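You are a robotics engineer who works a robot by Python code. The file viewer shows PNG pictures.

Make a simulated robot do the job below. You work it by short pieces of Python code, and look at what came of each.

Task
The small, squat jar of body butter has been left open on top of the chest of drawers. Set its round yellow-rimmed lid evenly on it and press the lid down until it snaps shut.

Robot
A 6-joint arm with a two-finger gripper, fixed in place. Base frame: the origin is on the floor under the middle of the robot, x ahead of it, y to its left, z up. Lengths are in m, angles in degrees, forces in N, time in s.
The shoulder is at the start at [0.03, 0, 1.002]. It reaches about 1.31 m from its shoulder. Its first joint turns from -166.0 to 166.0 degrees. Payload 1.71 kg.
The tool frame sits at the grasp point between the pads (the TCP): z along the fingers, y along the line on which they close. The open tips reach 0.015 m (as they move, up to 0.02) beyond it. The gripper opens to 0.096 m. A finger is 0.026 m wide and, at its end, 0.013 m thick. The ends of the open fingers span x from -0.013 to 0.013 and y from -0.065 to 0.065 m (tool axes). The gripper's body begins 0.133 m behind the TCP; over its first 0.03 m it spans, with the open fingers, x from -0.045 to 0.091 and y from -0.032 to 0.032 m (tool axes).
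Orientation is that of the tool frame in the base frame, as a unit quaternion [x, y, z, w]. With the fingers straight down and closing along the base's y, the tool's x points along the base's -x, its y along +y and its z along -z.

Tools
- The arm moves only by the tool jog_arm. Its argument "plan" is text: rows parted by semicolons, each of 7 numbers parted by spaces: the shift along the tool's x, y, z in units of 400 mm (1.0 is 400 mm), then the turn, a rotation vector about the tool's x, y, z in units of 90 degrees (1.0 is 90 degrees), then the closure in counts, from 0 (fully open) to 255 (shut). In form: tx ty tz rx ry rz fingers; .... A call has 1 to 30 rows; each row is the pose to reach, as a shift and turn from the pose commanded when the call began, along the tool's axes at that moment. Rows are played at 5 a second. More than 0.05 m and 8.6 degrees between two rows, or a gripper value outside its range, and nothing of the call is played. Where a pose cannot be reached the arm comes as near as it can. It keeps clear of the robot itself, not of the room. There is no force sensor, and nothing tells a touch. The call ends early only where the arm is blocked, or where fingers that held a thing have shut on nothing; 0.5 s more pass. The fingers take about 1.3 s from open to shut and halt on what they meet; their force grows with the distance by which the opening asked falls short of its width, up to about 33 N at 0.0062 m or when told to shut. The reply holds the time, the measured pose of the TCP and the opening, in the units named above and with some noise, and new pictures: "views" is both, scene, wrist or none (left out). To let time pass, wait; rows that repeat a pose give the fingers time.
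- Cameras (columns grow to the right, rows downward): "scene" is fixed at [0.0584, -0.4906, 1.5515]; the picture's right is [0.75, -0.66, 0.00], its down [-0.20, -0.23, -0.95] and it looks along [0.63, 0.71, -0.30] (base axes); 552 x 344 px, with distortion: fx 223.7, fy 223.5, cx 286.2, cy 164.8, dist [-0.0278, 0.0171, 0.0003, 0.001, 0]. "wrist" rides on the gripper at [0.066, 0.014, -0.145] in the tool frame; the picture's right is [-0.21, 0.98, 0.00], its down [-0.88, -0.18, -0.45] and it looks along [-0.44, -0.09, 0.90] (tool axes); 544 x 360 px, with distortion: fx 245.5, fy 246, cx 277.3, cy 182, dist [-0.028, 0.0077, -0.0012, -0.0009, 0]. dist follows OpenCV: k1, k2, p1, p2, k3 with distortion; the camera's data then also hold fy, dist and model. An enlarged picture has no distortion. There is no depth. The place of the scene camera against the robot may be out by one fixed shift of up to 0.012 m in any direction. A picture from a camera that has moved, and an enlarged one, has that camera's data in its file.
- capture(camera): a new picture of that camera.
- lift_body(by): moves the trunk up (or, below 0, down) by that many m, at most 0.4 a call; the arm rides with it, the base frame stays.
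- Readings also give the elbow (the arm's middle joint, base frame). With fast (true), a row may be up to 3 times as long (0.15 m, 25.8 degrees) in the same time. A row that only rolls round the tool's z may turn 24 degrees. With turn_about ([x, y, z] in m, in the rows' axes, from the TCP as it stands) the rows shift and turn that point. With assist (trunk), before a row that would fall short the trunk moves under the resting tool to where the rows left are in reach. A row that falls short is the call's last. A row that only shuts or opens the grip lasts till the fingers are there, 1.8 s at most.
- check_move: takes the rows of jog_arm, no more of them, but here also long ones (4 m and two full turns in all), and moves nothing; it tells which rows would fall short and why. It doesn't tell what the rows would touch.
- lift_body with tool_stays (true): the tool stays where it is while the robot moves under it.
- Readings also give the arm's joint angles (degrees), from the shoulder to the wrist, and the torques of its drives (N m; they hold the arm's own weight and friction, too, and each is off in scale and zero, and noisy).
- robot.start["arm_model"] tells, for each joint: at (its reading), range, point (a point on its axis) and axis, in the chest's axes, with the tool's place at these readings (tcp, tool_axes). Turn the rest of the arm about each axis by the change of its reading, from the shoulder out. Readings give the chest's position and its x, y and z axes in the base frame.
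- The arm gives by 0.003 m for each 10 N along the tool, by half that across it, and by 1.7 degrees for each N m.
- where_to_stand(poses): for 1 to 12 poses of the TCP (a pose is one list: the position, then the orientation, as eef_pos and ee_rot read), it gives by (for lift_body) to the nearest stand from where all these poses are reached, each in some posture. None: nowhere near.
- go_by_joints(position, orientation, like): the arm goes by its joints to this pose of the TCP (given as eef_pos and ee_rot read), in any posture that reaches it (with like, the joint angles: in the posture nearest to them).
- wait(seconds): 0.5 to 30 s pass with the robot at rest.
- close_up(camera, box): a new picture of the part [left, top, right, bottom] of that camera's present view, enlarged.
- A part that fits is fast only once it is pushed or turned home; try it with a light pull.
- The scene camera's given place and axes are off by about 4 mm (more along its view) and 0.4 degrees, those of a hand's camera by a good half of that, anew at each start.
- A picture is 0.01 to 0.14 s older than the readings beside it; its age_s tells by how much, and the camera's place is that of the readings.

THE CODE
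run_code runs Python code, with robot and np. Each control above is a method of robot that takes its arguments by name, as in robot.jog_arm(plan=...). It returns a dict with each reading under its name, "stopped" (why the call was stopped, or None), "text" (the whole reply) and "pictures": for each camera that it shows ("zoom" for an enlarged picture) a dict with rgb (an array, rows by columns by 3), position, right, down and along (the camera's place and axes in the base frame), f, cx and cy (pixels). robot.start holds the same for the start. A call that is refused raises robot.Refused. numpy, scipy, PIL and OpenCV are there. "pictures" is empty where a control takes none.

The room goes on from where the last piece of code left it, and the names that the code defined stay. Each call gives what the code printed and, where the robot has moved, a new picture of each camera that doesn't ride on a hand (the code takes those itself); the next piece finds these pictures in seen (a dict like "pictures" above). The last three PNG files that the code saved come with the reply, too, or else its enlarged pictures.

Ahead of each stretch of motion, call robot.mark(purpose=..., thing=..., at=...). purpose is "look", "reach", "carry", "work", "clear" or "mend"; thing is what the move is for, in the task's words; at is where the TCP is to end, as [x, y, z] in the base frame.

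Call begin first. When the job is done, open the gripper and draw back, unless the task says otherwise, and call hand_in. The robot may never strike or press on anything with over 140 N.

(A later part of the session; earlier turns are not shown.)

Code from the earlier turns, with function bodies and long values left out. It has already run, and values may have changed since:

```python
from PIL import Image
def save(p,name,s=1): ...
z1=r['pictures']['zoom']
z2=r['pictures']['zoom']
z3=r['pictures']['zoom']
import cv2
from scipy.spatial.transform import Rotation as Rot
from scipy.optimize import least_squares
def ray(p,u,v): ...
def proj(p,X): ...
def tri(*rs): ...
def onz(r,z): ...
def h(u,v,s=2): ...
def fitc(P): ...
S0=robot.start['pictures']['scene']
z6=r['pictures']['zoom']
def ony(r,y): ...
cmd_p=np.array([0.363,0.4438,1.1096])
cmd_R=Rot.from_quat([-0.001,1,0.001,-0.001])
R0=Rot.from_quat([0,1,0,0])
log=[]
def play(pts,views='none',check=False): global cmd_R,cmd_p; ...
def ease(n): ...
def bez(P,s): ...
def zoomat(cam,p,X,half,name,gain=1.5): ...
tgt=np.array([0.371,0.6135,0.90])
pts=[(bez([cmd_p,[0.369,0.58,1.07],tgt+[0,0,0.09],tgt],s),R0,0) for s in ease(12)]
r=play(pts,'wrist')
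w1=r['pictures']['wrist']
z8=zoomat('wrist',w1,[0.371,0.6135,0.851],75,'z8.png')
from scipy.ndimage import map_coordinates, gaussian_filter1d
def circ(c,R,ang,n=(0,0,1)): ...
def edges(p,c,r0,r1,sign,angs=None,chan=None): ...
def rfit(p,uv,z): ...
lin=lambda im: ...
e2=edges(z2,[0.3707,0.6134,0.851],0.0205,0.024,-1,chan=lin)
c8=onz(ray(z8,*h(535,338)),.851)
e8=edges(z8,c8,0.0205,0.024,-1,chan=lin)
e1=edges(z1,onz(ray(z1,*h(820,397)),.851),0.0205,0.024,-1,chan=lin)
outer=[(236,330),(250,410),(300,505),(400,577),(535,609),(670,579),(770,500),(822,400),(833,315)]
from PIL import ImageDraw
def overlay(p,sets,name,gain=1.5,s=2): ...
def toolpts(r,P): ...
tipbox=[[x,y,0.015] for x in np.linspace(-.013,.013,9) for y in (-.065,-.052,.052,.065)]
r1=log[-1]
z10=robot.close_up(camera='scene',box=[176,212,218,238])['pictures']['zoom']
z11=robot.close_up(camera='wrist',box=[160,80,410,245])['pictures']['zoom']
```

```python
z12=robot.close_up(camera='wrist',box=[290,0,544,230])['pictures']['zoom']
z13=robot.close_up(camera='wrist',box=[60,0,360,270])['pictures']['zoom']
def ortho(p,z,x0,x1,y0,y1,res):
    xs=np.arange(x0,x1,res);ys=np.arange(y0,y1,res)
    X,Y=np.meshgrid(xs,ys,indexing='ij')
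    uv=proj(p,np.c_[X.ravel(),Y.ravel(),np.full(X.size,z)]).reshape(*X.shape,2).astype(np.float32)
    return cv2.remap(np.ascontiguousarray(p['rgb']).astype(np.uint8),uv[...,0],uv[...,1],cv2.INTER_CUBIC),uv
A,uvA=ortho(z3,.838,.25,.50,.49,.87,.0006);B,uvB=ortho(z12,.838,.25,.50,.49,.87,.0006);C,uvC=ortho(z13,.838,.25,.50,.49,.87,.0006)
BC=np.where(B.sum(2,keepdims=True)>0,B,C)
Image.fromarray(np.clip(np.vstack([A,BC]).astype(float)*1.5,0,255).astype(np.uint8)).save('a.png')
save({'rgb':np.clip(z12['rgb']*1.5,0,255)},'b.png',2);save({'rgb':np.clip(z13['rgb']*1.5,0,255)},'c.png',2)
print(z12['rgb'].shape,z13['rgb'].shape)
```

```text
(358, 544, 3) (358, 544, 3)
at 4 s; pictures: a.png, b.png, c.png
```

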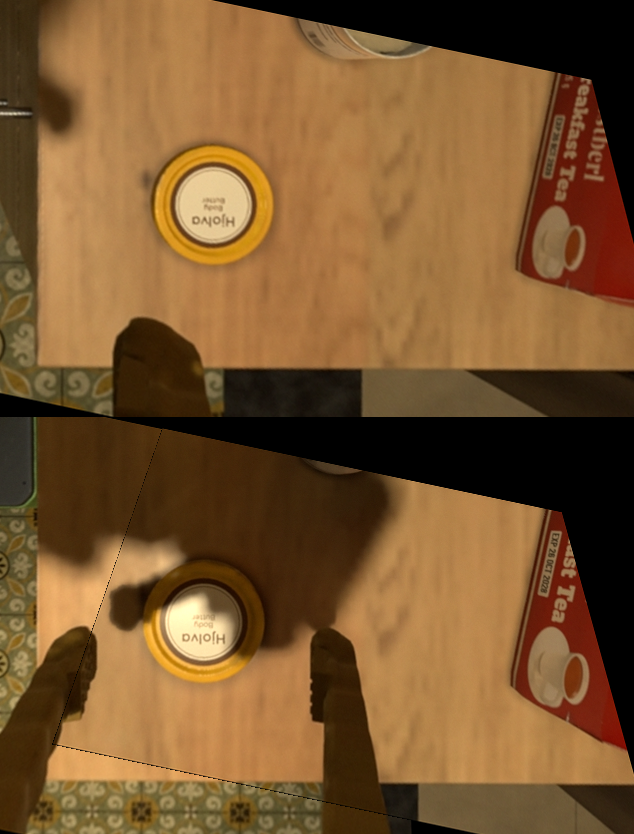

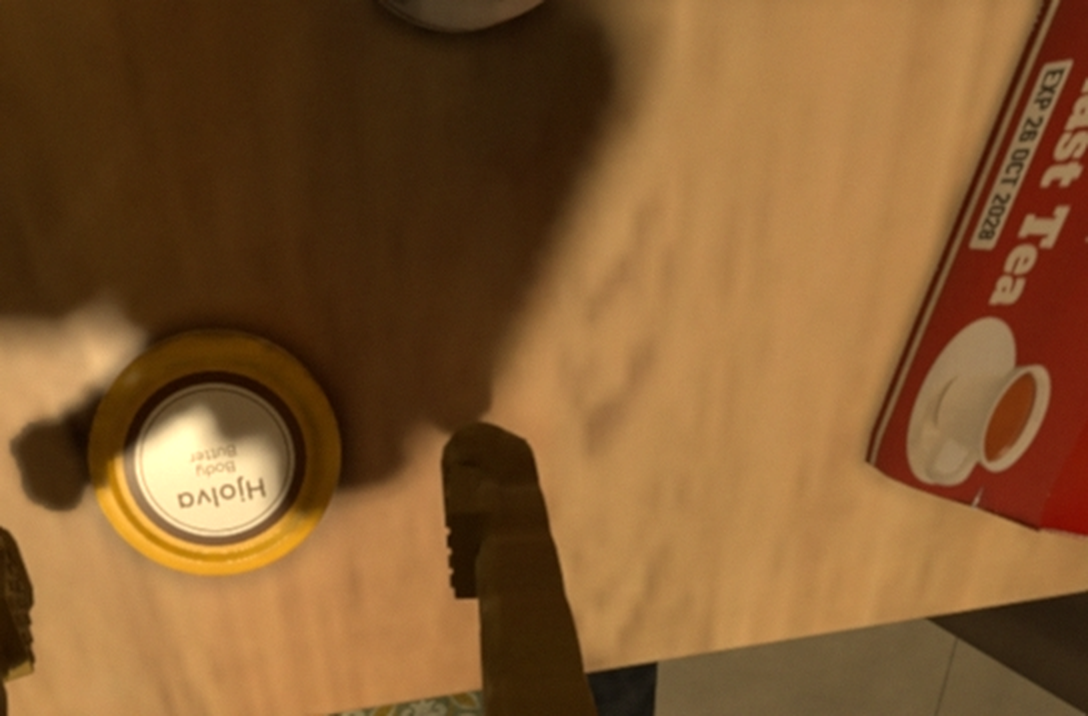

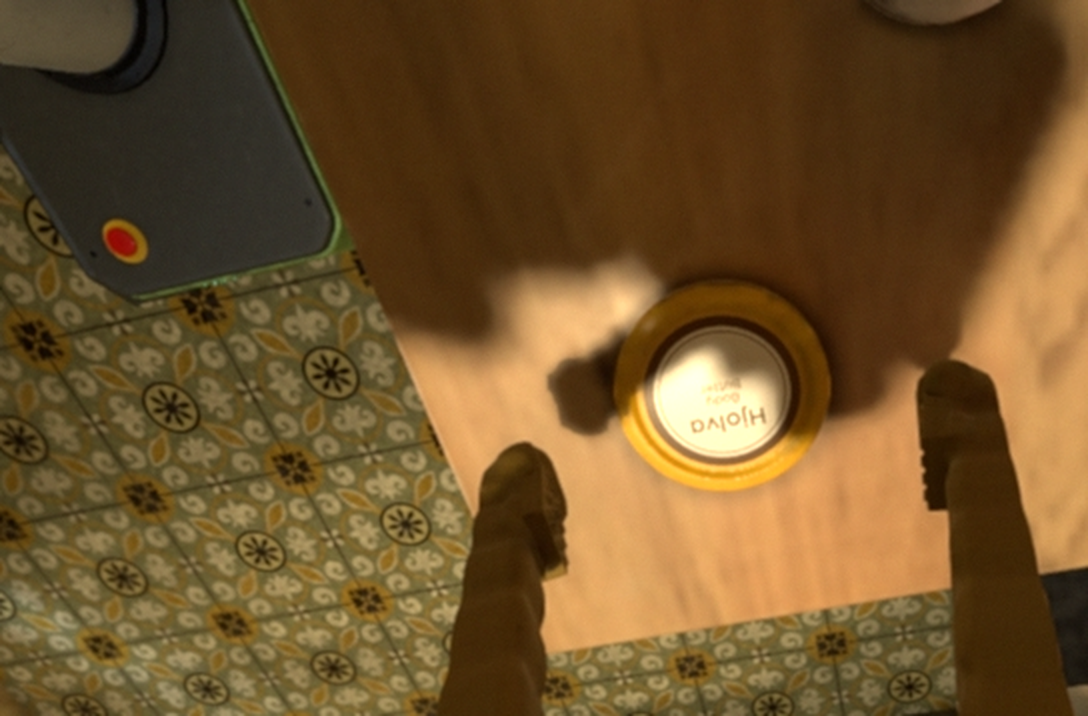

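```python
tgt=np.array([0.3702,0.612,0.859])
p0=cmd_p.copy()
r=play([(p0+(tgt-p0)*s,R0,42*min(1,s*1.5)) for s in ease(5)],'wrist')
r2=r
w2=r['pictures']['wrist']
z14=robot.close_up(camera='wrist',box=[180,100,390,239])['pictures']['zoom'];overlay(z14,[],'a.png',2)
z15=robot.close_up(camera='scene',box=[176,219,218,245])['pictures']['zoom'];overlay(z15,[],'b.png',2)
e14=edges(z14,[0.370,0.6126,0.846],0.020,0.0245,-1,chan=lin)
for z in (0.842,0.844,0.846,0.848,0.85):
    print(z,rfit(z2,e2,z),rfit(z8,e8,z),rfit(z14,e14,z))
```

```text
cmd [0.3702 0.612  0.859 ] stopped None
time: 4.8
eef_pos: [0.3713, 0.6118, 0.8597]
ee_rot: [0.0, 1.0, -0.002, 0.002]
opening: 0.0808
joint angles: [-62.2, 30.6, 0.0, 133.0, -1.0, 89.7, 62.2]
joint torques: [0.37, -33.08, -0.3, -13.65, 0.08, 0.05, 0.05]
elbow: [0.1497, 0.2255, 1.4325]
joints allow a turn about the tool's z of: [110.0, -230.0]
trunk travel left (down, up): [-0.169, 0.221]
chest position: [0.016, 0.001, 1.0019]
chest axes: [[0.9999, -0.0001, -0.0156], [0.0001, 1.0, -0.0001], [0.0156, 0.0001, 0.9999]]
0.842 (array([0.3723, 0.6164]), np.float64(0.02245), np.float64(3e-05), np.int64(62)) (array([0.3717, 0.6123]), np.float64(0.02255), np.float64(2e-05), np.int64(67)) (array([0.3714, 0.6118]), np.float64(0.02264), np.float64(3e-05), np.int64(63))
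0.844 (array([0.372 , 0.6157]), np.float64(0.02235), np.float64(3e-05), np.int64(62)) (array([0.3711, 0.6124]), np.float64(0.02233), np.float64(2e-05), np.int64(67)) (array([0.3706, 0.612 ]), np.float64(0.02236), np.float64(3e-05), np.int64(63))
0.846 (array([0.3716, 0.6149]), np.float64(0.02224), np.float64(3e-05), np.int64(62)) (array([0.3704, 0.6126]), np.float64(0.0221), np.float64(2e-05), np.int64(67)) (array([0.3698, 0.6121]), np.float64(0.02208), np.float64(3e-05), np.int64(63))
0.848 (array([0.3713, 0.6141]), np.float64(0.02213), np.float64(3e-05), np.int64(62)) (array([0.3698, 0.6127]), np.float64(0.02188), np.float64(2e-05), np.int64(67)) (array([0.3689, 0.6123]), np.float64(0.0218), np.float64(3e-05), np.int64(63))
0.85 (array([0.3709, 0.6134]), np.float64(0.02202), np.float64(3e-05), np.int64(62)) (array([0.3691, 0.6129]), np.float64(0.02166), np.float64(2e-05), np.int64(67)) (array([0.3681, 0.6125]), np.float64(0.02152), np.float64(3e-05), np.int64(63))
at 5 s; pictures: scene, a.png, b.png
```

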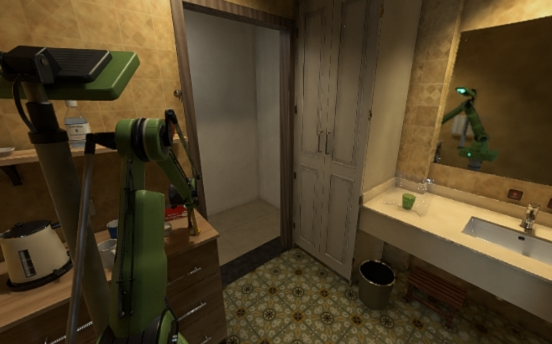

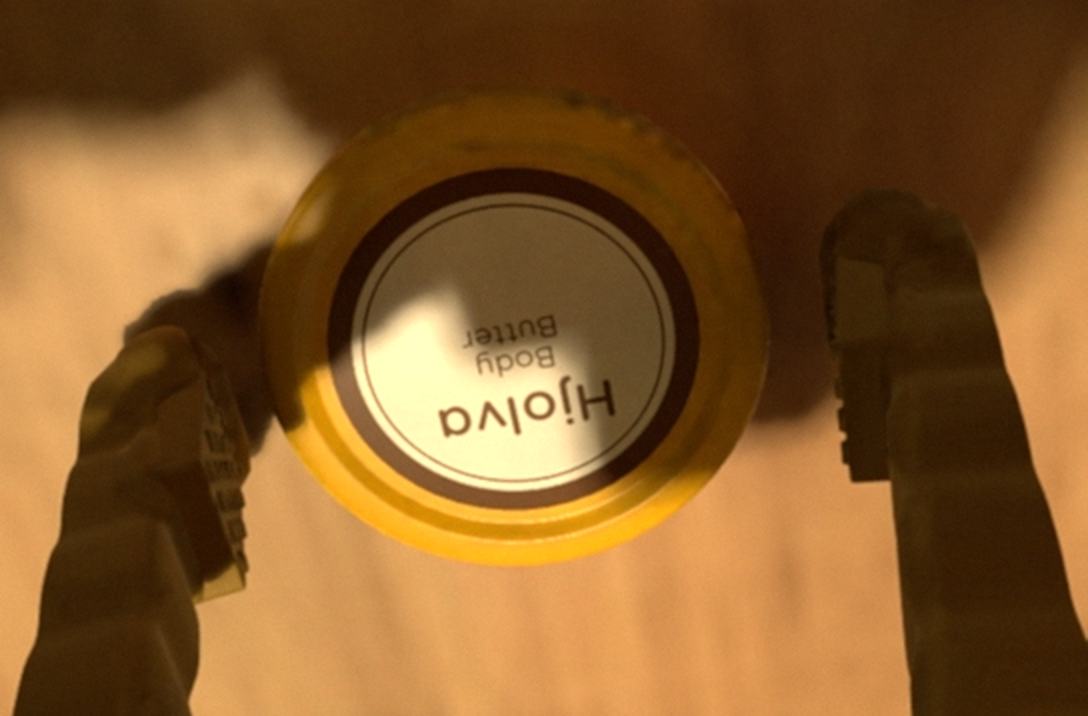

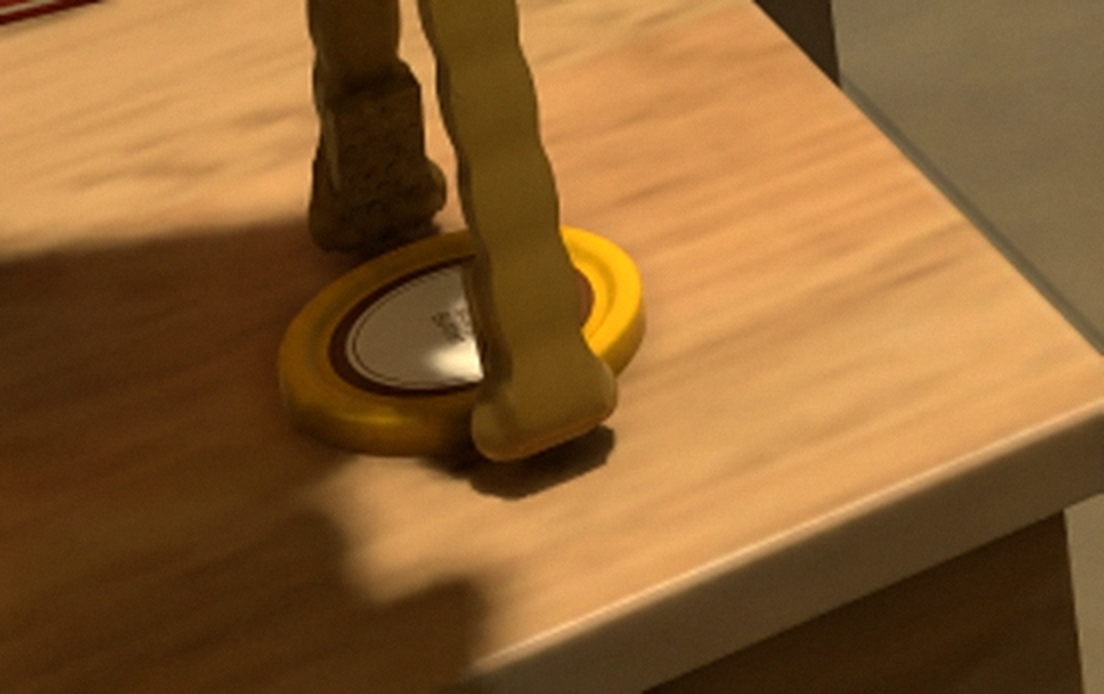

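```python
tgt=np.array([0.3702,0.6104,0.8552])
r=play([((cmd_p+tgt)/2,R0,46),(tgt,R0,54),(tgt,R0,72),(tgt,R0,90),(tgt,R0,90)],'wrist')
r3=r
z16=robot.close_up(camera='wrist',box=[180,100,390,239])['pictures']['zoom'];overlay(z16,[],'a.png',2)
z17=robot.close_up(camera='scene',box=[176,219,218,245])['pictures']['zoom'];overlay(z17,[],'b.png',2)
e16=edges(z16,[0.370,0.6126,0.844],0.020,0.0245,-1,chan=lin)
print(rfit(z16,e16,.844))
```

```text
cmd [0.3702 0.6104 0.8552] stopped None
time: 6.5
eef_pos: [0.37, 0.609, 0.8587]
ee_rot: [-0.001, 1.0, 0.0, 0.0]
opening: 0.0724
joint angles: [-62.1, 30.7, 0.0, 133.3, -0.8, 89.6, 62.0]
joint torques: [0.07, -31.0, -0.38, -11.38, -0.09, -0.15, 0.1]
elbow: [0.1497, 0.2255, 1.4325]
joints allow a turn about the tool's z of: [110.0, -230.0]
trunk travel left (down, up): [-0.169, 0.221]
chest position: [0.0158, 0.0009, 1.0019]
chest axes: [[0.9999, -0.0001, -0.0154], [0.0001, 1.0, 0.0001], [0.0154, -0.0001, 0.9999]]
(array([0.3714, 0.6123]), np.float64(0.02234), np.float64(3e-05), np.int64(64))
at 7 s; pictures: scene, a.png, b.png
```

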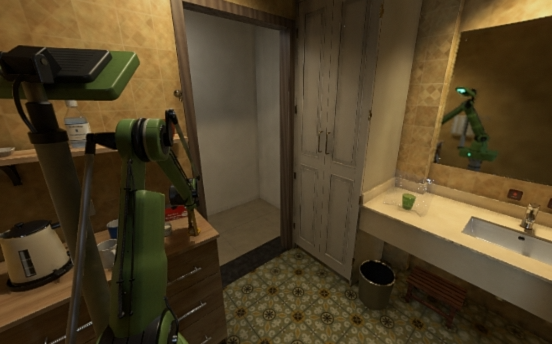

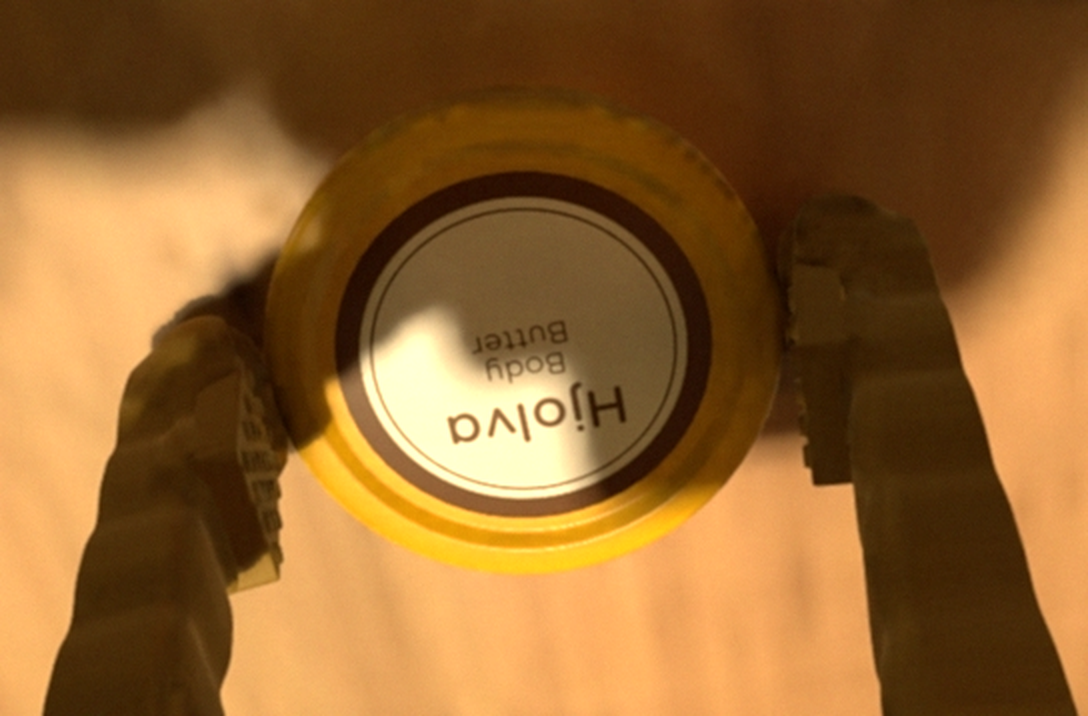

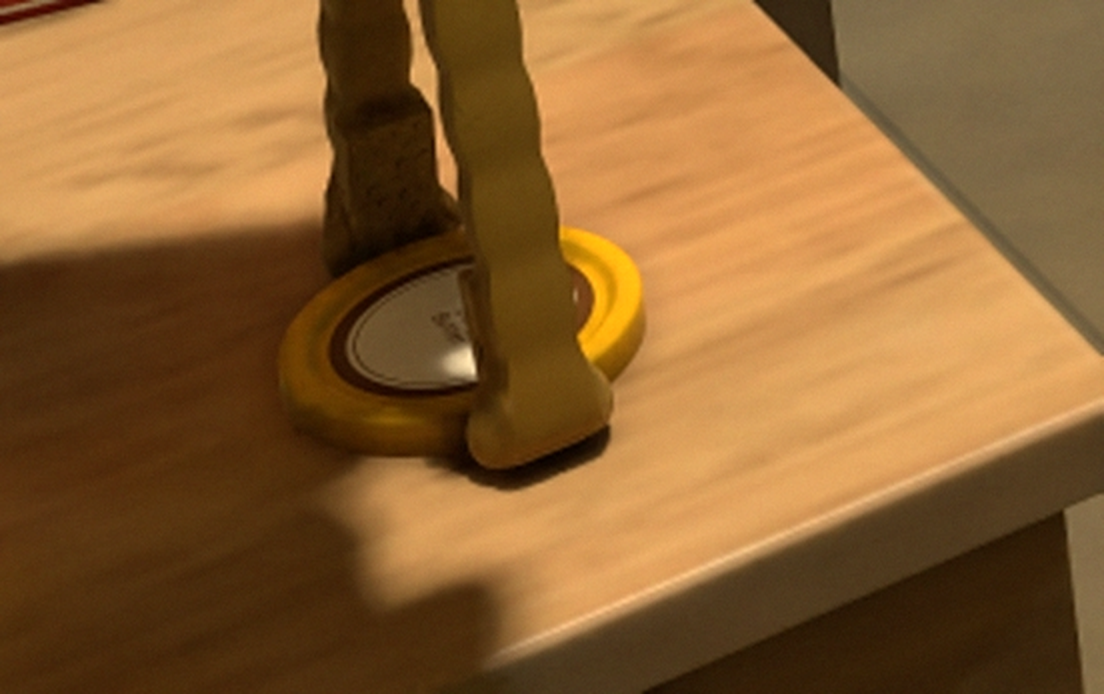

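```python
robot.mark(purpose='carry',thing='yellow-rimmed lid',at=[0.255,0.694,0.905])
p0=cmd_p.copy()
r=play([(p0+[0,0,dz],R0,90) for dz in (0.003,0.008,0.015,0.02)],'wrist')
r4=r
z18=robot.close_up(camera='wrist',box=[180,100,390,239])['pictures']['zoom'];overlay(z18,[],'a.png',2)
z19=robot.close_up(camera='scene',box=[176,217,218,243])['pictures']['zoom'];overlay(z19,[],'b.png',2)
dz=z18['position'][2]-z16['position'][2]
e18=edges(z18,[0.371,0.6126,0.844+dz],0.020,0.0245,-1,chan=lin)
print(dz,rfit(z18,e18,.844+dz), z18['position'],z16['position'])
```

```text
cmd [0.3702 0.6104 0.8752] stopped None
time: 7.7
eef_pos: [0.3705, 0.6093, 0.8765]
ee_rot: [-0.001, 1.0, 0.0, 0.0]
opening: 0.0724
joint angles: [-62.1, 29.2, 0.0, 131.3, -0.8, 89.6, 62.0]
joint torques: [-0.25, -32.6, -0.3, -13.41, -0.08, -0.1, 0.13]
elbow: [0.1454, 0.218, 1.4408]
joints allow a turn about the tool's z of: [110.0, -230.0]
trunk travel left (down, up): [-0.169, 0.221]
chest position: [0.0159, 0.0011, 1.0019]
chest axes: [[0.9999, 0.0, -0.0156], [0.0, 1.0, -0.0002], [0.0156, 0.0002, 0.9999]]
0.018100000000000005 (array([0.3713, 0.6125]), np.float64(0.02235), np.float64(4e-05), np.int64(70)) [0.3039 0.624  1.0202] [0.3042 0.6238 1.0021]
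at 8 s; pictures: scene, a.png, b.png
```

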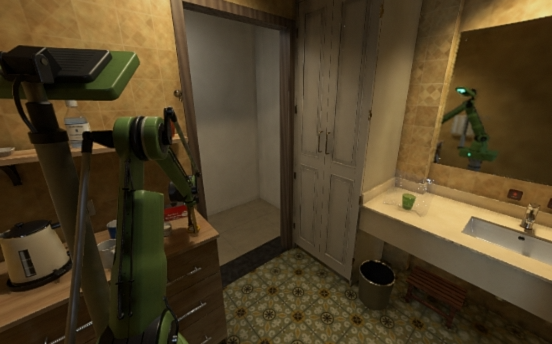

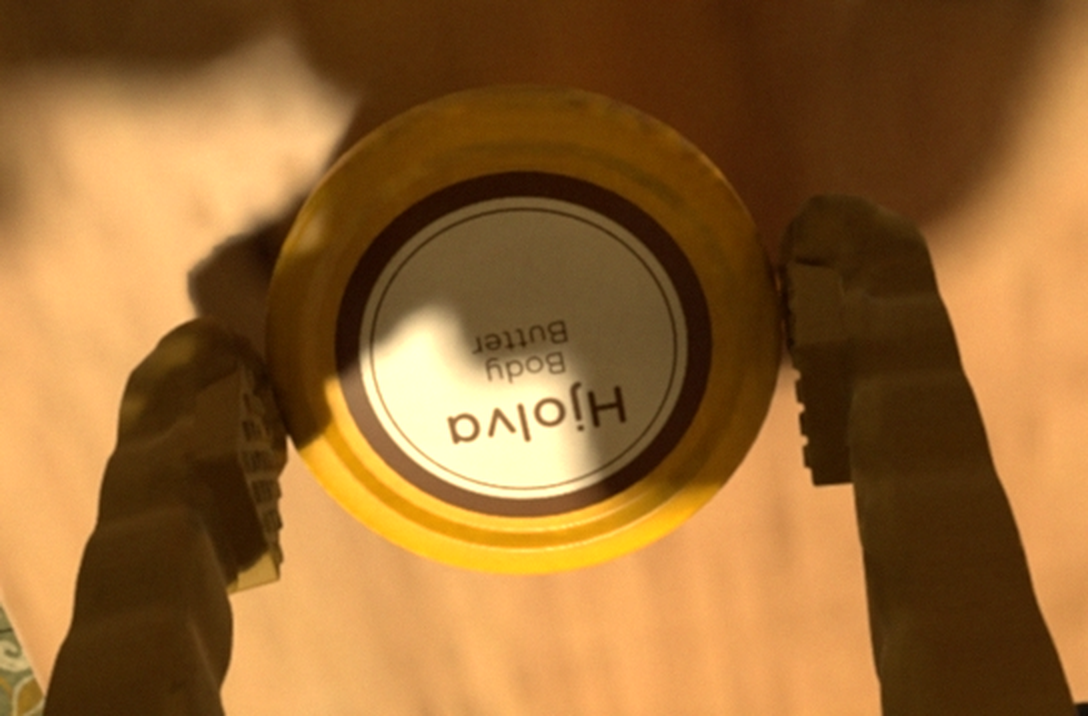

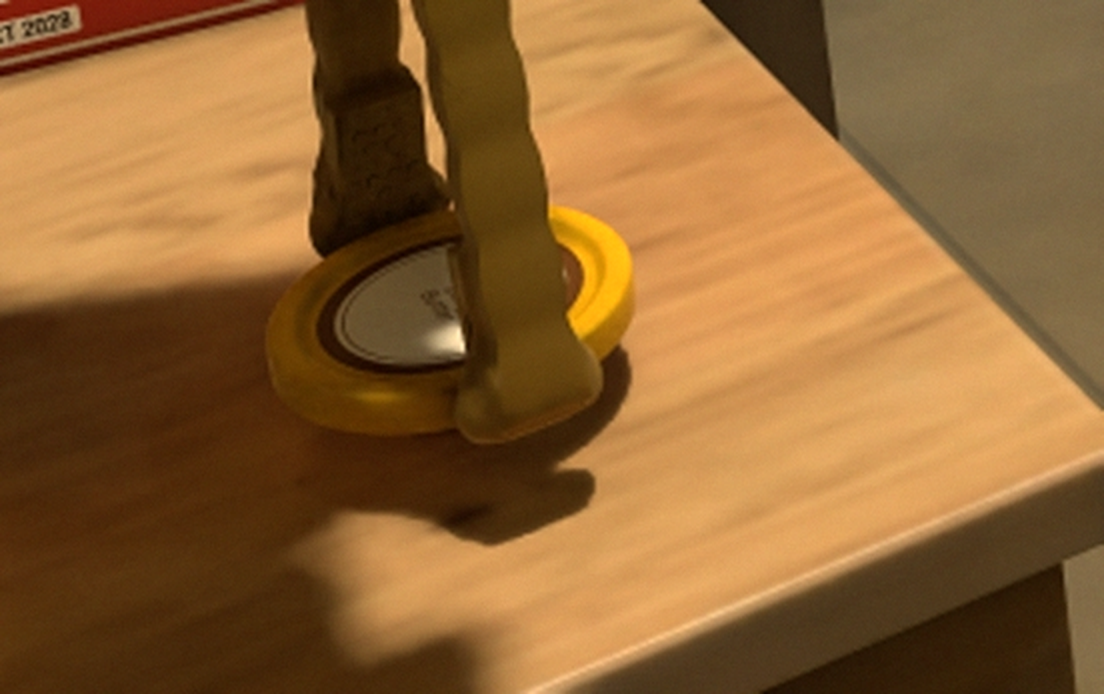

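```python
p0=cmd_p.copy();tgt=np.array([0.292,0.670,0.935])
r=play([(bez([p0,p0+[-0.005,0.004,0.05],[0.34,0.634,0.94],tgt],s),R0,90) for s in ease(8)],'wrist')
r5=r;w5=r['pictures']['wrist'];save(w5,'w.png',2)
z20=zoomat('wrist',w5,[0.272,0.688,0.89],135,'a.png',1.8)
z21=zoomat('scene',S0,[0.275,0.688,0.89],28,'b.png',2)
```

```text
cmd [0.292 0.67  0.935] stopped None
time: 9.6
eef_pos: [0.2916, 0.6694, 0.9359]
ee_rot: [0.0, 1.0, -0.001, 0.0]
opening: 0.0704
joint angles: [-70.0, 27.2, 0.0, 123.4, -0.9, 89.7, 70.0]
joint torques: [0.55, -32.15, -0.39, -14.81, 0.07, -0.01, 0.04]
elbow: [0.1071, 0.2133, 1.4472]
joints allow a turn about the tool's z of: [100.0, -240.0]
trunk travel left (down, up): [-0.169, 0.221]
chest position: [0.0159, 0.0012, 1.0019]
chest axes: [[0.9999, 0.0, -0.0155], [0.0, 1.0, -0.0003], [0.0155, 0.0003, 0.9999]]
at 10 s; pictures: scene, w.png, a.png, b.png
```

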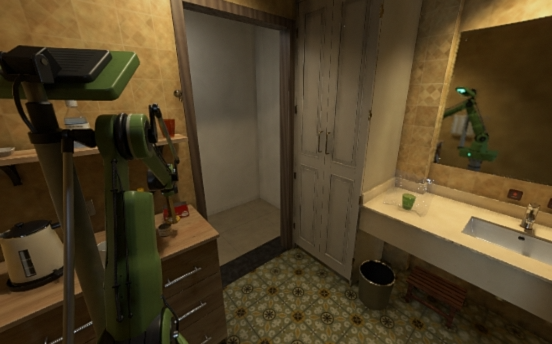

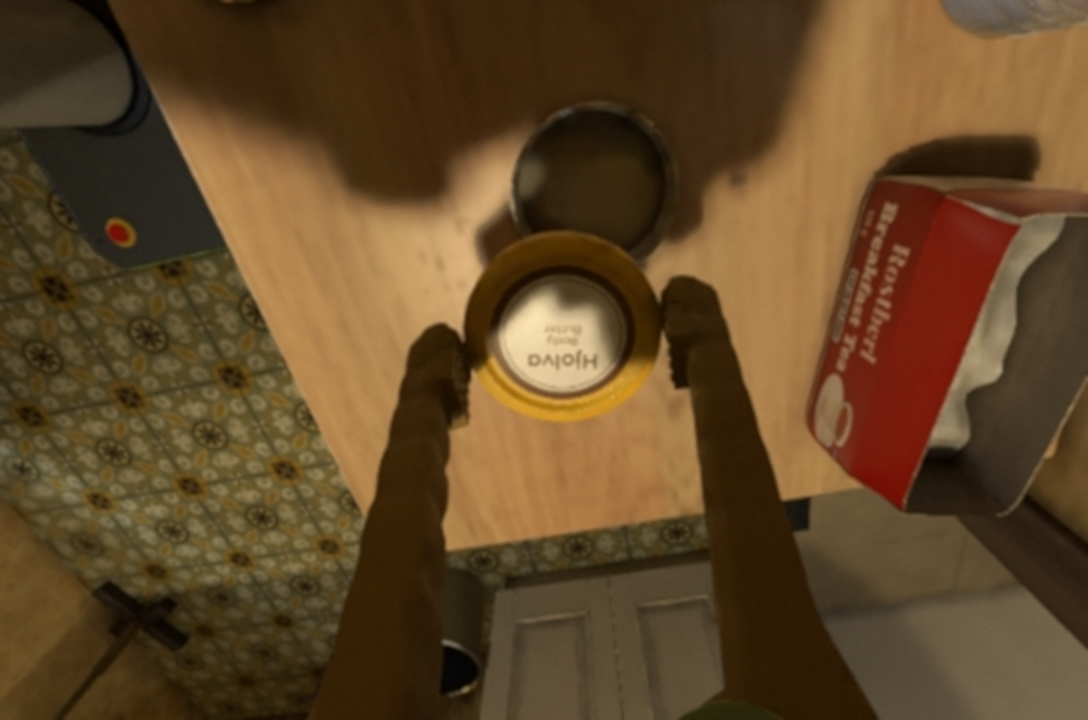

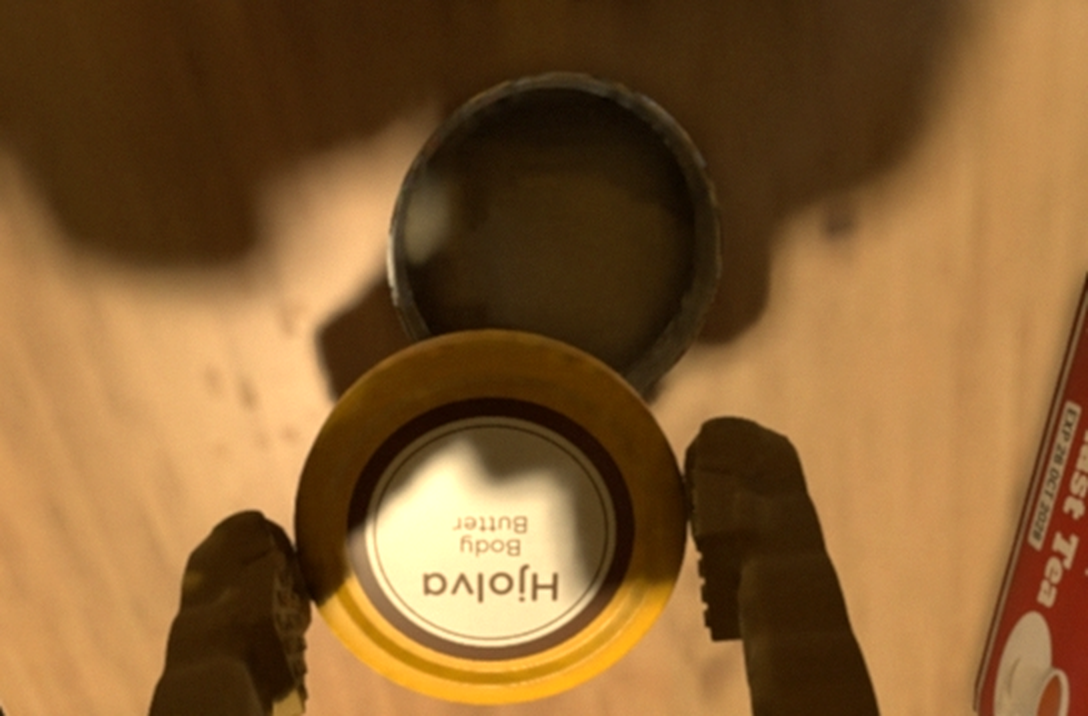

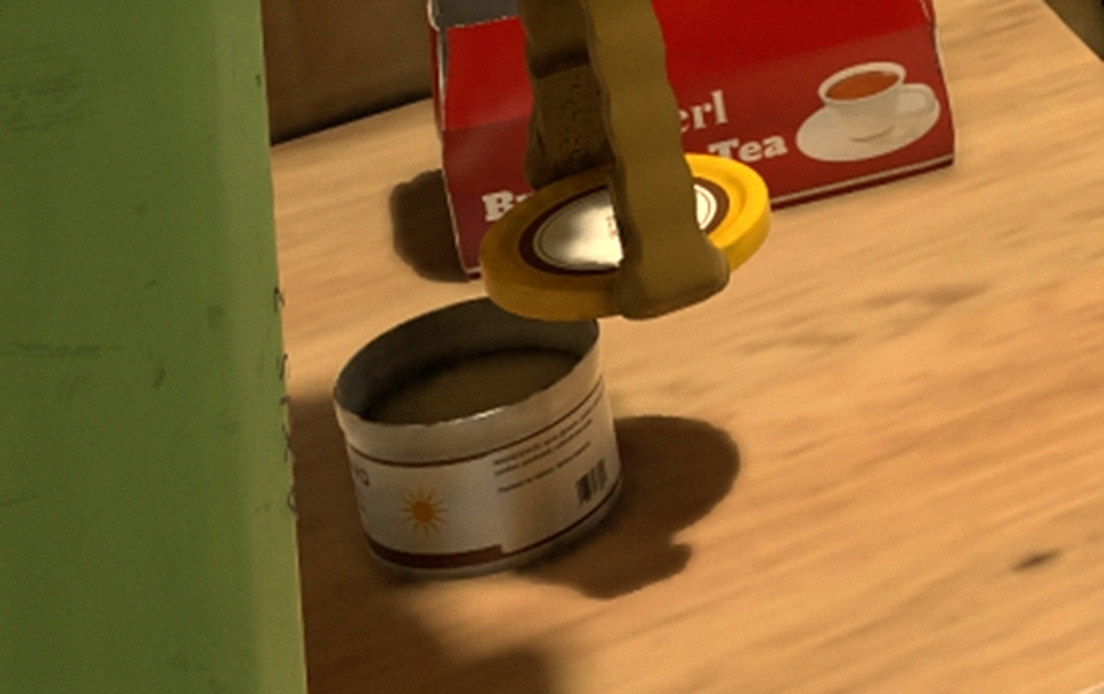

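```python
z22=robot.close_up(camera='wrist',box=[180,100,390,239])['pictures']['zoom'];overlay(z22,[],'a.png',2)
z23=robot.close_up(camera='wrist',box=[222,42,372,141])['pictures']['zoom'];overlay(z23,[],'b.png',3)
def fit3(p,uv,c0,R):
    rs=[ray(p,*q) for q in uv];o=rs[0][0];D=np.array([d for _,d in rs])
    def f(x):
        n=np.array([x[3],x[4],1.]);t=((x[:3]-o)@n)/(D@n)
        return (np.linalg.norm(o+D*t[:,None]-x[:3],axis=1)-R)*1e3
    s=least_squares(f,[*c0,0,0],loss='soft_l1',f_scale=0.03,x_scale=[1e-3]*3+[.01]*2)
    return s.x[:3],np.degrees(np.arctan(s.x[3:])),np.median(np.abs(s.fun))
c22=onz(ray(z22,*h(523,347)),0.9212)
e22=edges(z22,c22,0.0195,0.025,-1,chan=lin)
c22=fit3(z22,e22,c22,0.02235)[0];e22=edges(z22,c22,0.0213,0.024,-1,chan=lin)
for p,e,c in((z8,e8,[.371,.612,.844]),(z14,e14,[.371,.612,.844]),(z16,e16,[.371,.612,.844]),(z18,e18,[.371,.612,.862]),(z22,e22,c22)):
    f=fit3(p,e,c,0.02235);print(f,f[0]-p['position'])
print(robot.capture(camera='wrist')['text'])
```

```text
(array([0.3711, 0.6124, 0.8439]), array([ 0.2063, -0.252 ]), np.float64(0.01421768089377752)) [ 0.0655 -0.014  -0.2011]
(array([0.3705, 0.612 , 0.8442]), array([ 0.1442, -0.2016]), np.float64(0.019117903009284454)) [ 0.0677 -0.0135 -0.1602]
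(array([0.3714, 0.6123, 0.8441]), array([ 0.2881, -0.3094]), np.float64(0.019100781365351954)) [ 0.0672 -0.0115 -0.158 ]
(array([0.3713, 0.6125, 0.8621]), array([ 0.0109, -0.3732]), np.float64(0.02473612204052962)) [ 0.0674 -0.0115 -0.1581]
(array([0.2937, 0.6726, 0.9206]), array([ 0.2861, -0.0545]), np.float64(0.025277286506626348)) [ 0.0676 -0.0117 -0.1601]
taken
at 10 s; pictures: a.png, b.png
```

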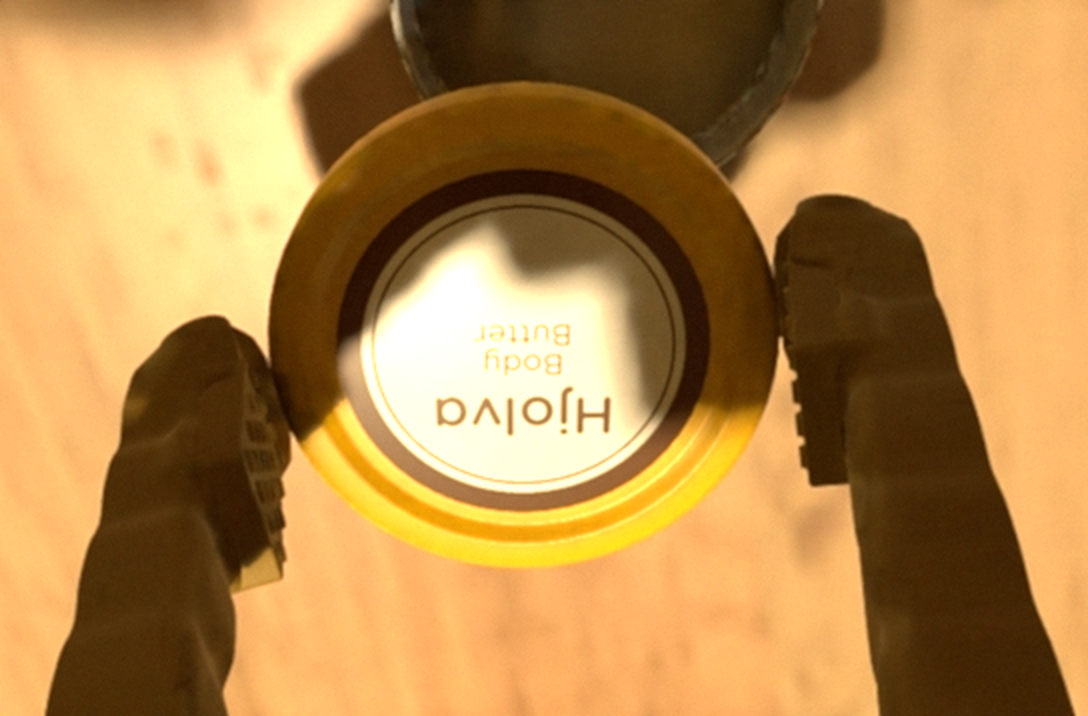

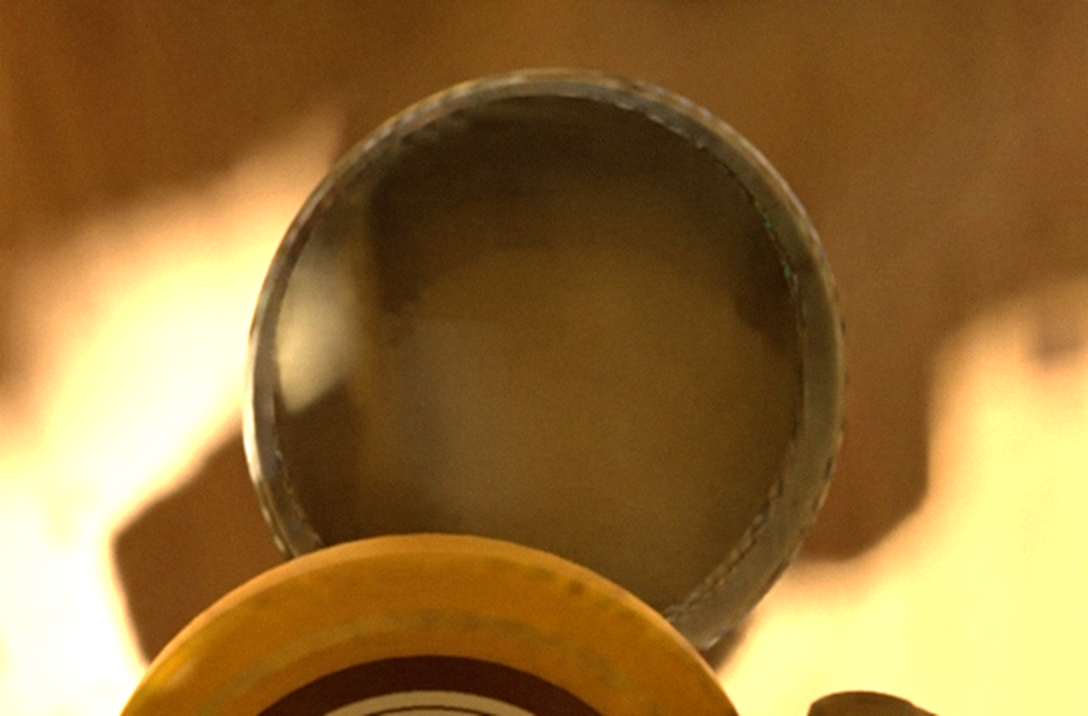

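```python
jr=[(283,555),(256,490),(244,410),(250,330),(273,258),(320,185),(385,123),(460,84),(555,68),(640,82),(715,117),(785,184),(828,262),(846,350),(840,440),(812,520),(770,592),(715,646)]
for z in (0.880,0.883,0.885,0.887,0.89):
    print(z,fitc([onz(ray(z23,*h(*q)),z) for q in jr]))
print(fit3(z23,[h(*q) for q in jr],[.255,.695,.885],0.0327))
# scene, relative to the held lid
lb=[(484,290),(500,308),(540,319),(580,320),(610,317),(735,270),(760,250),(771,228)]
for z in (0.917,0.9195,0.922): print('lid bottom',z,fitc([onz(ray(z21,*h(*q)),z) for q in lb]))
ang=np.radians(np.arange(0,360,6))
overlay(z21,[(circ([0.2943,0.6726,0.9271],0.02235,ang),'cyan'),(circ([0.2943,0.6726,0.9200],0.0355,ang),'red'),(circ([0.2552,0.6955,0.891],0.0327,ang),'cyan'),(circ([0.2552,0.6955,0.8435],0.031,ang),'red')],'a.png',2)
overlay(z1,[(circ([0.3715,0.6123,0.8508],0.02235,ang),'cyan'),(circ([0.3715,0.6123,0.8435],0.0355,ang),'red'),(circ([0.2552,0.6955,0.891],0.0327,ang),'cyan'),(circ([0.2552,0.6955,0.8435],0.031,ang),'red')],'b.png',2)
```

```text
0.88 (array([0.2554, 0.6938]), np.float64(0.03288309206352449), np.float64(0.00012853141416733677))
0.883 (array([0.255 , 0.6937]), np.float64(0.03239156602371068), np.float64(0.00012661016731879316))
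0.885 (array([0.2547, 0.6936]), np.float64(0.03206388199717241), np.float64(0.00012532933608644717))
0.887 (array([0.2544, 0.6935]), np.float64(0.03173619797063562), np.float64(0.00012404850485408324))
0.89 (array([0.254 , 0.6934]), np.float64(0.031244671930820783), np.float64(0.00012212725800554293))
(array([0.2551, 0.694 , 0.8814]), array([-2.36  ,  2.7878]), np.float64(0.03441757420324584))
lid bottom 0.917 (array([0.2947, 0.678 ]), np.float64(0.03555068670467614), np.float64(0.00018137549921779636))
lid bottom 0.9195 (array([0.2938, 0.6734]), np.float64(0.03541061307700502), np.float64(0.00018066085974097987))
lid bottom 0.922 (array([0.2929, 0.6688]), np.float64(0.035270539449327225), np.float64(0.00017994622026415116))
at 10 s; pictures: a.png, b.png
```

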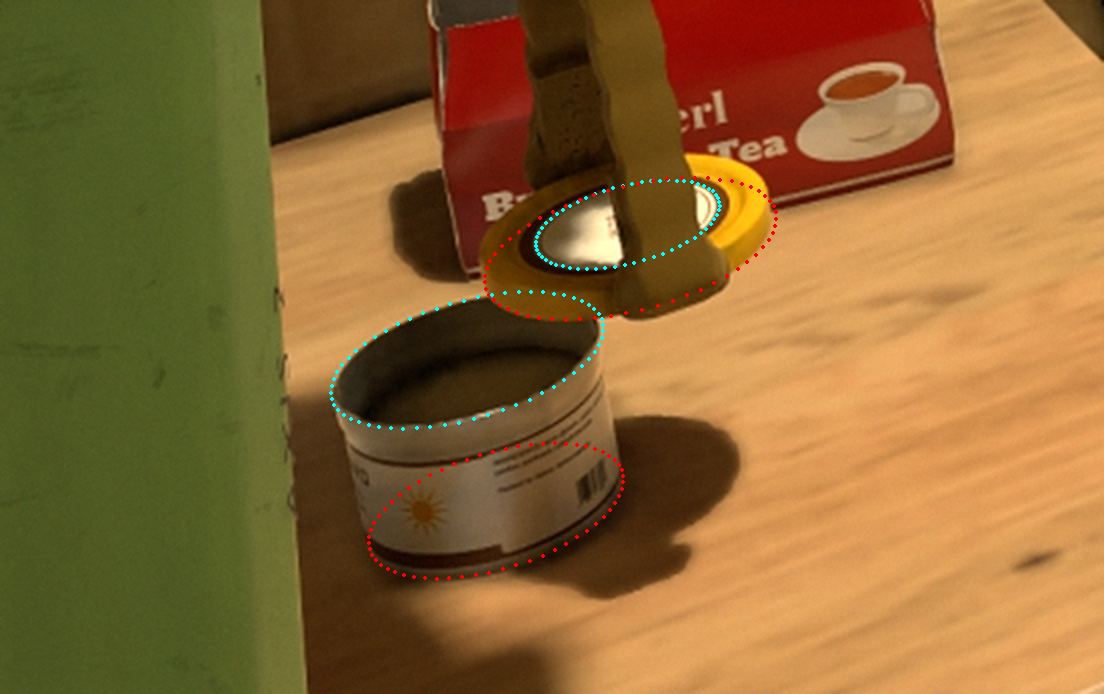

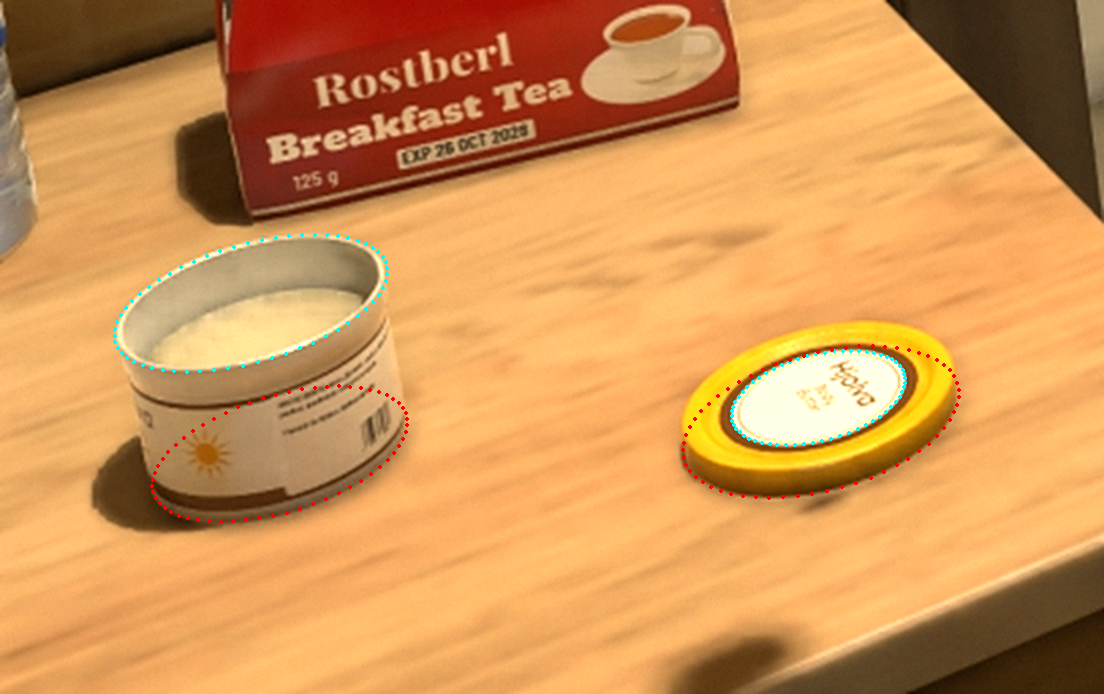

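```python
p0=cmd_p.copy();tgt=np.array([0.2529,0.6908,0.9125])
r=play([(bez([p0,[0.265,0.684,0.935],tgt+[0,0,0.016],tgt],s),R0,90) for s in ease(6)],'wrist')
r6=r
z24=robot.close_up(camera='wrist',box=[190,97,375,219])['pictures']['zoom'];overlay(z24,[],'a.png',2.5)
z25=robot.close_up(camera='scene',box=[146,215,186,240])['pictures']['zoom'];overlay(z25,[],'b.png',2.5)
def lidfit(p,c):
    e=edges(p,c,0.0195,0.025,-1,chan=lin);c=fit3(p,e,c,0.02235)[0]
    e=edges(p,c,0.0213,0.024,-1,chan=lin);return fit3(p,e,c,0.02235)
f=lidfit(z24,z24['position']+[0.0676,-0.0117,-0.160]);print(f,f[0]-z24['position'])
overlay(z25,[(circ(f[0]+[0.0003,0,0.0065],0.02235,ang),'cyan'),(circ(f[0]+[0.0003,0,-0.0006],0.0352,ang),'red'),(circ([0.2552,0.6955,0.891],0.0322,ang),'lime')],'c.png',2.5)
```

```text
cmd [0.2529 0.6908 0.9125] stopped None
time: 11.1
eef_pos: [0.2535, 0.6912, 0.9131]
ee_rot: [-0.001, 1.0, 0.0, 0.0]
opening: 0.0704
joint angles: [-73.5, 29.4, 0.0, 125.5, -0.8, 89.8, 73.4]
joint torques: [0.66, -33.6, -0.42, -14.48, 0.12, 0.06, 0.05]
elbow: [0.105, 0.2321, 1.4366]
joints allow a turn about the tool's z of: [100.0, -240.0]
trunk travel left (down, up): [-0.169, 0.221]
chest position: [0.0159, 0.0011, 1.0019]
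chest axes: [[0.9999, 0.0, -0.0156], [0.0, 1.0, -0.0002], [0.0156, 0.0002, 0.9999]]
(array([0.2559, 0.6924, 0.8985]), array([ 0.0832, -0.263 ]), np.float64(0.022811232071342363)) [ 0.0678 -0.0114 -0.1602]
at 11 s; pictures: scene, a.png, b.png, c.png
```

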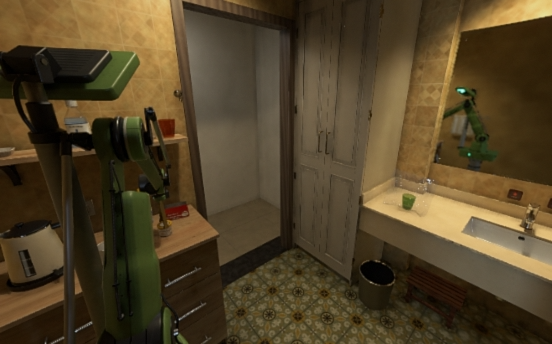

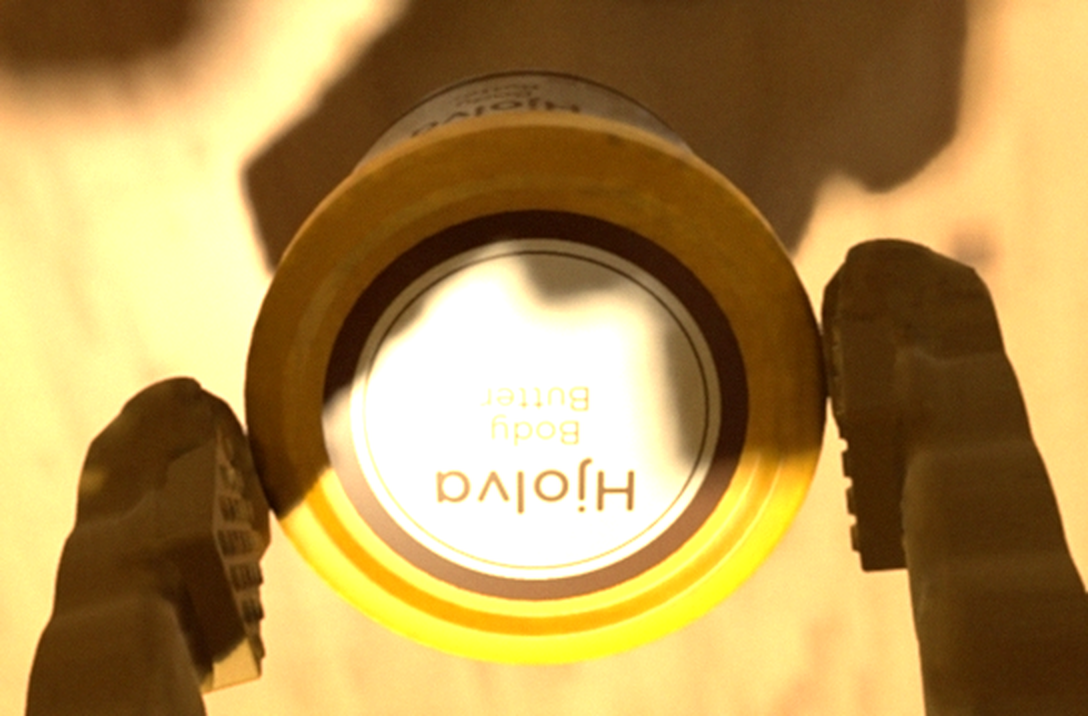

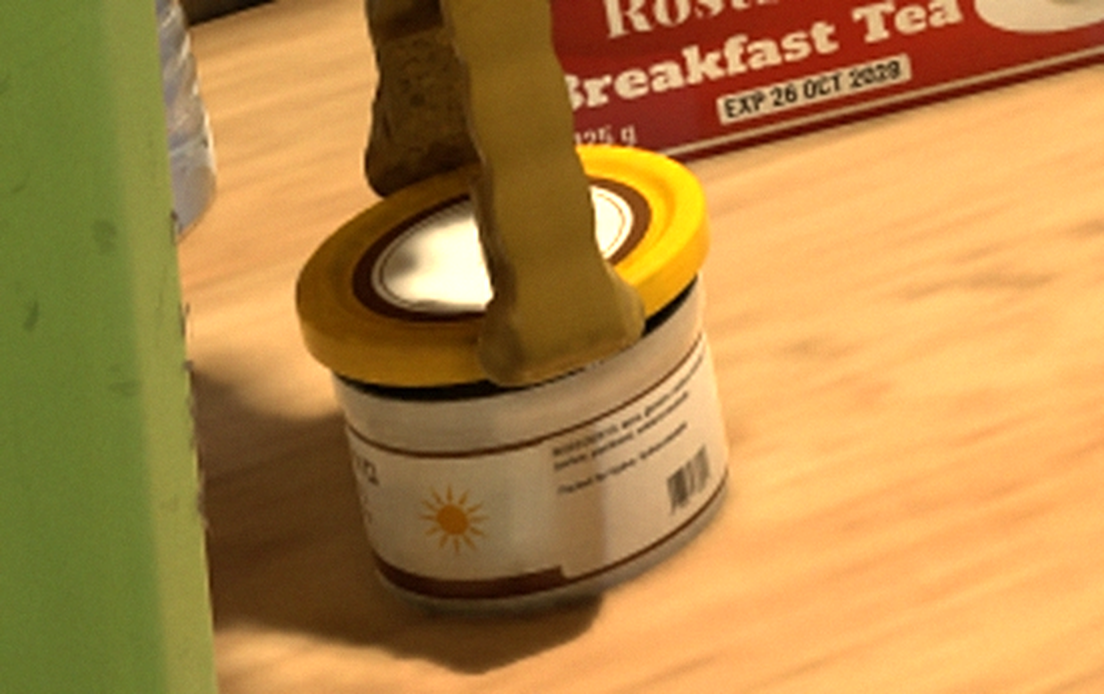

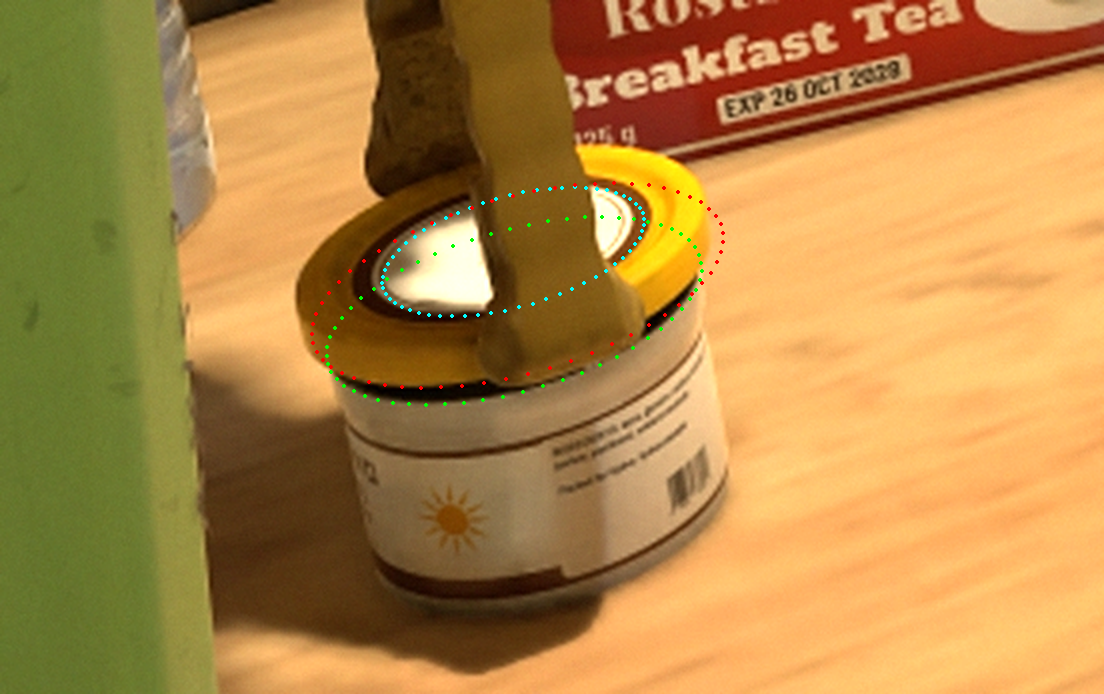

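```python
z26=robot.close_up(camera='wrist',box=[232,96,328,160])['pictures']['zoom']
for zz in (0.840,0.843):
    e=edges(z26,[0.2555,0.693,zz],0.028,0.034,+1,angs=np.arange(135,215,2.))
    P=np.array([onz(ray(z26,*q),zz) for q in e])
    s=least_squares(lambda x:(np.linalg.norm(P[:,:2]-x,axis=1)-0.0314)*1e3,[.255,.693],loss='soft_l1',f_scale=.05)
    print(zz,s.x,np.median(abs(s.fun)),rfit(z26,e,zz))
overlay(z26,[(P,'cyan')]+[(circ([f[0][0],f[0][1],zz],0.0314,ang),'red') for zz in(0.840,0.85,0.86,0.87)],'a.png',3)
```

```text
0.84 [0.2563 0.692 ] 0.013025030997832615 (array([0.2563, 0.692 ]), np.float64(0.0314), np.float64(2e-05), np.int64(37))
0.843 [0.2558 0.6921] 0.034252264432273194 (array([0.2554, 0.6922]), np.float64(0.031), np.float64(2e-05), np.int64(35))
at 11 s; pictures: a.png
```

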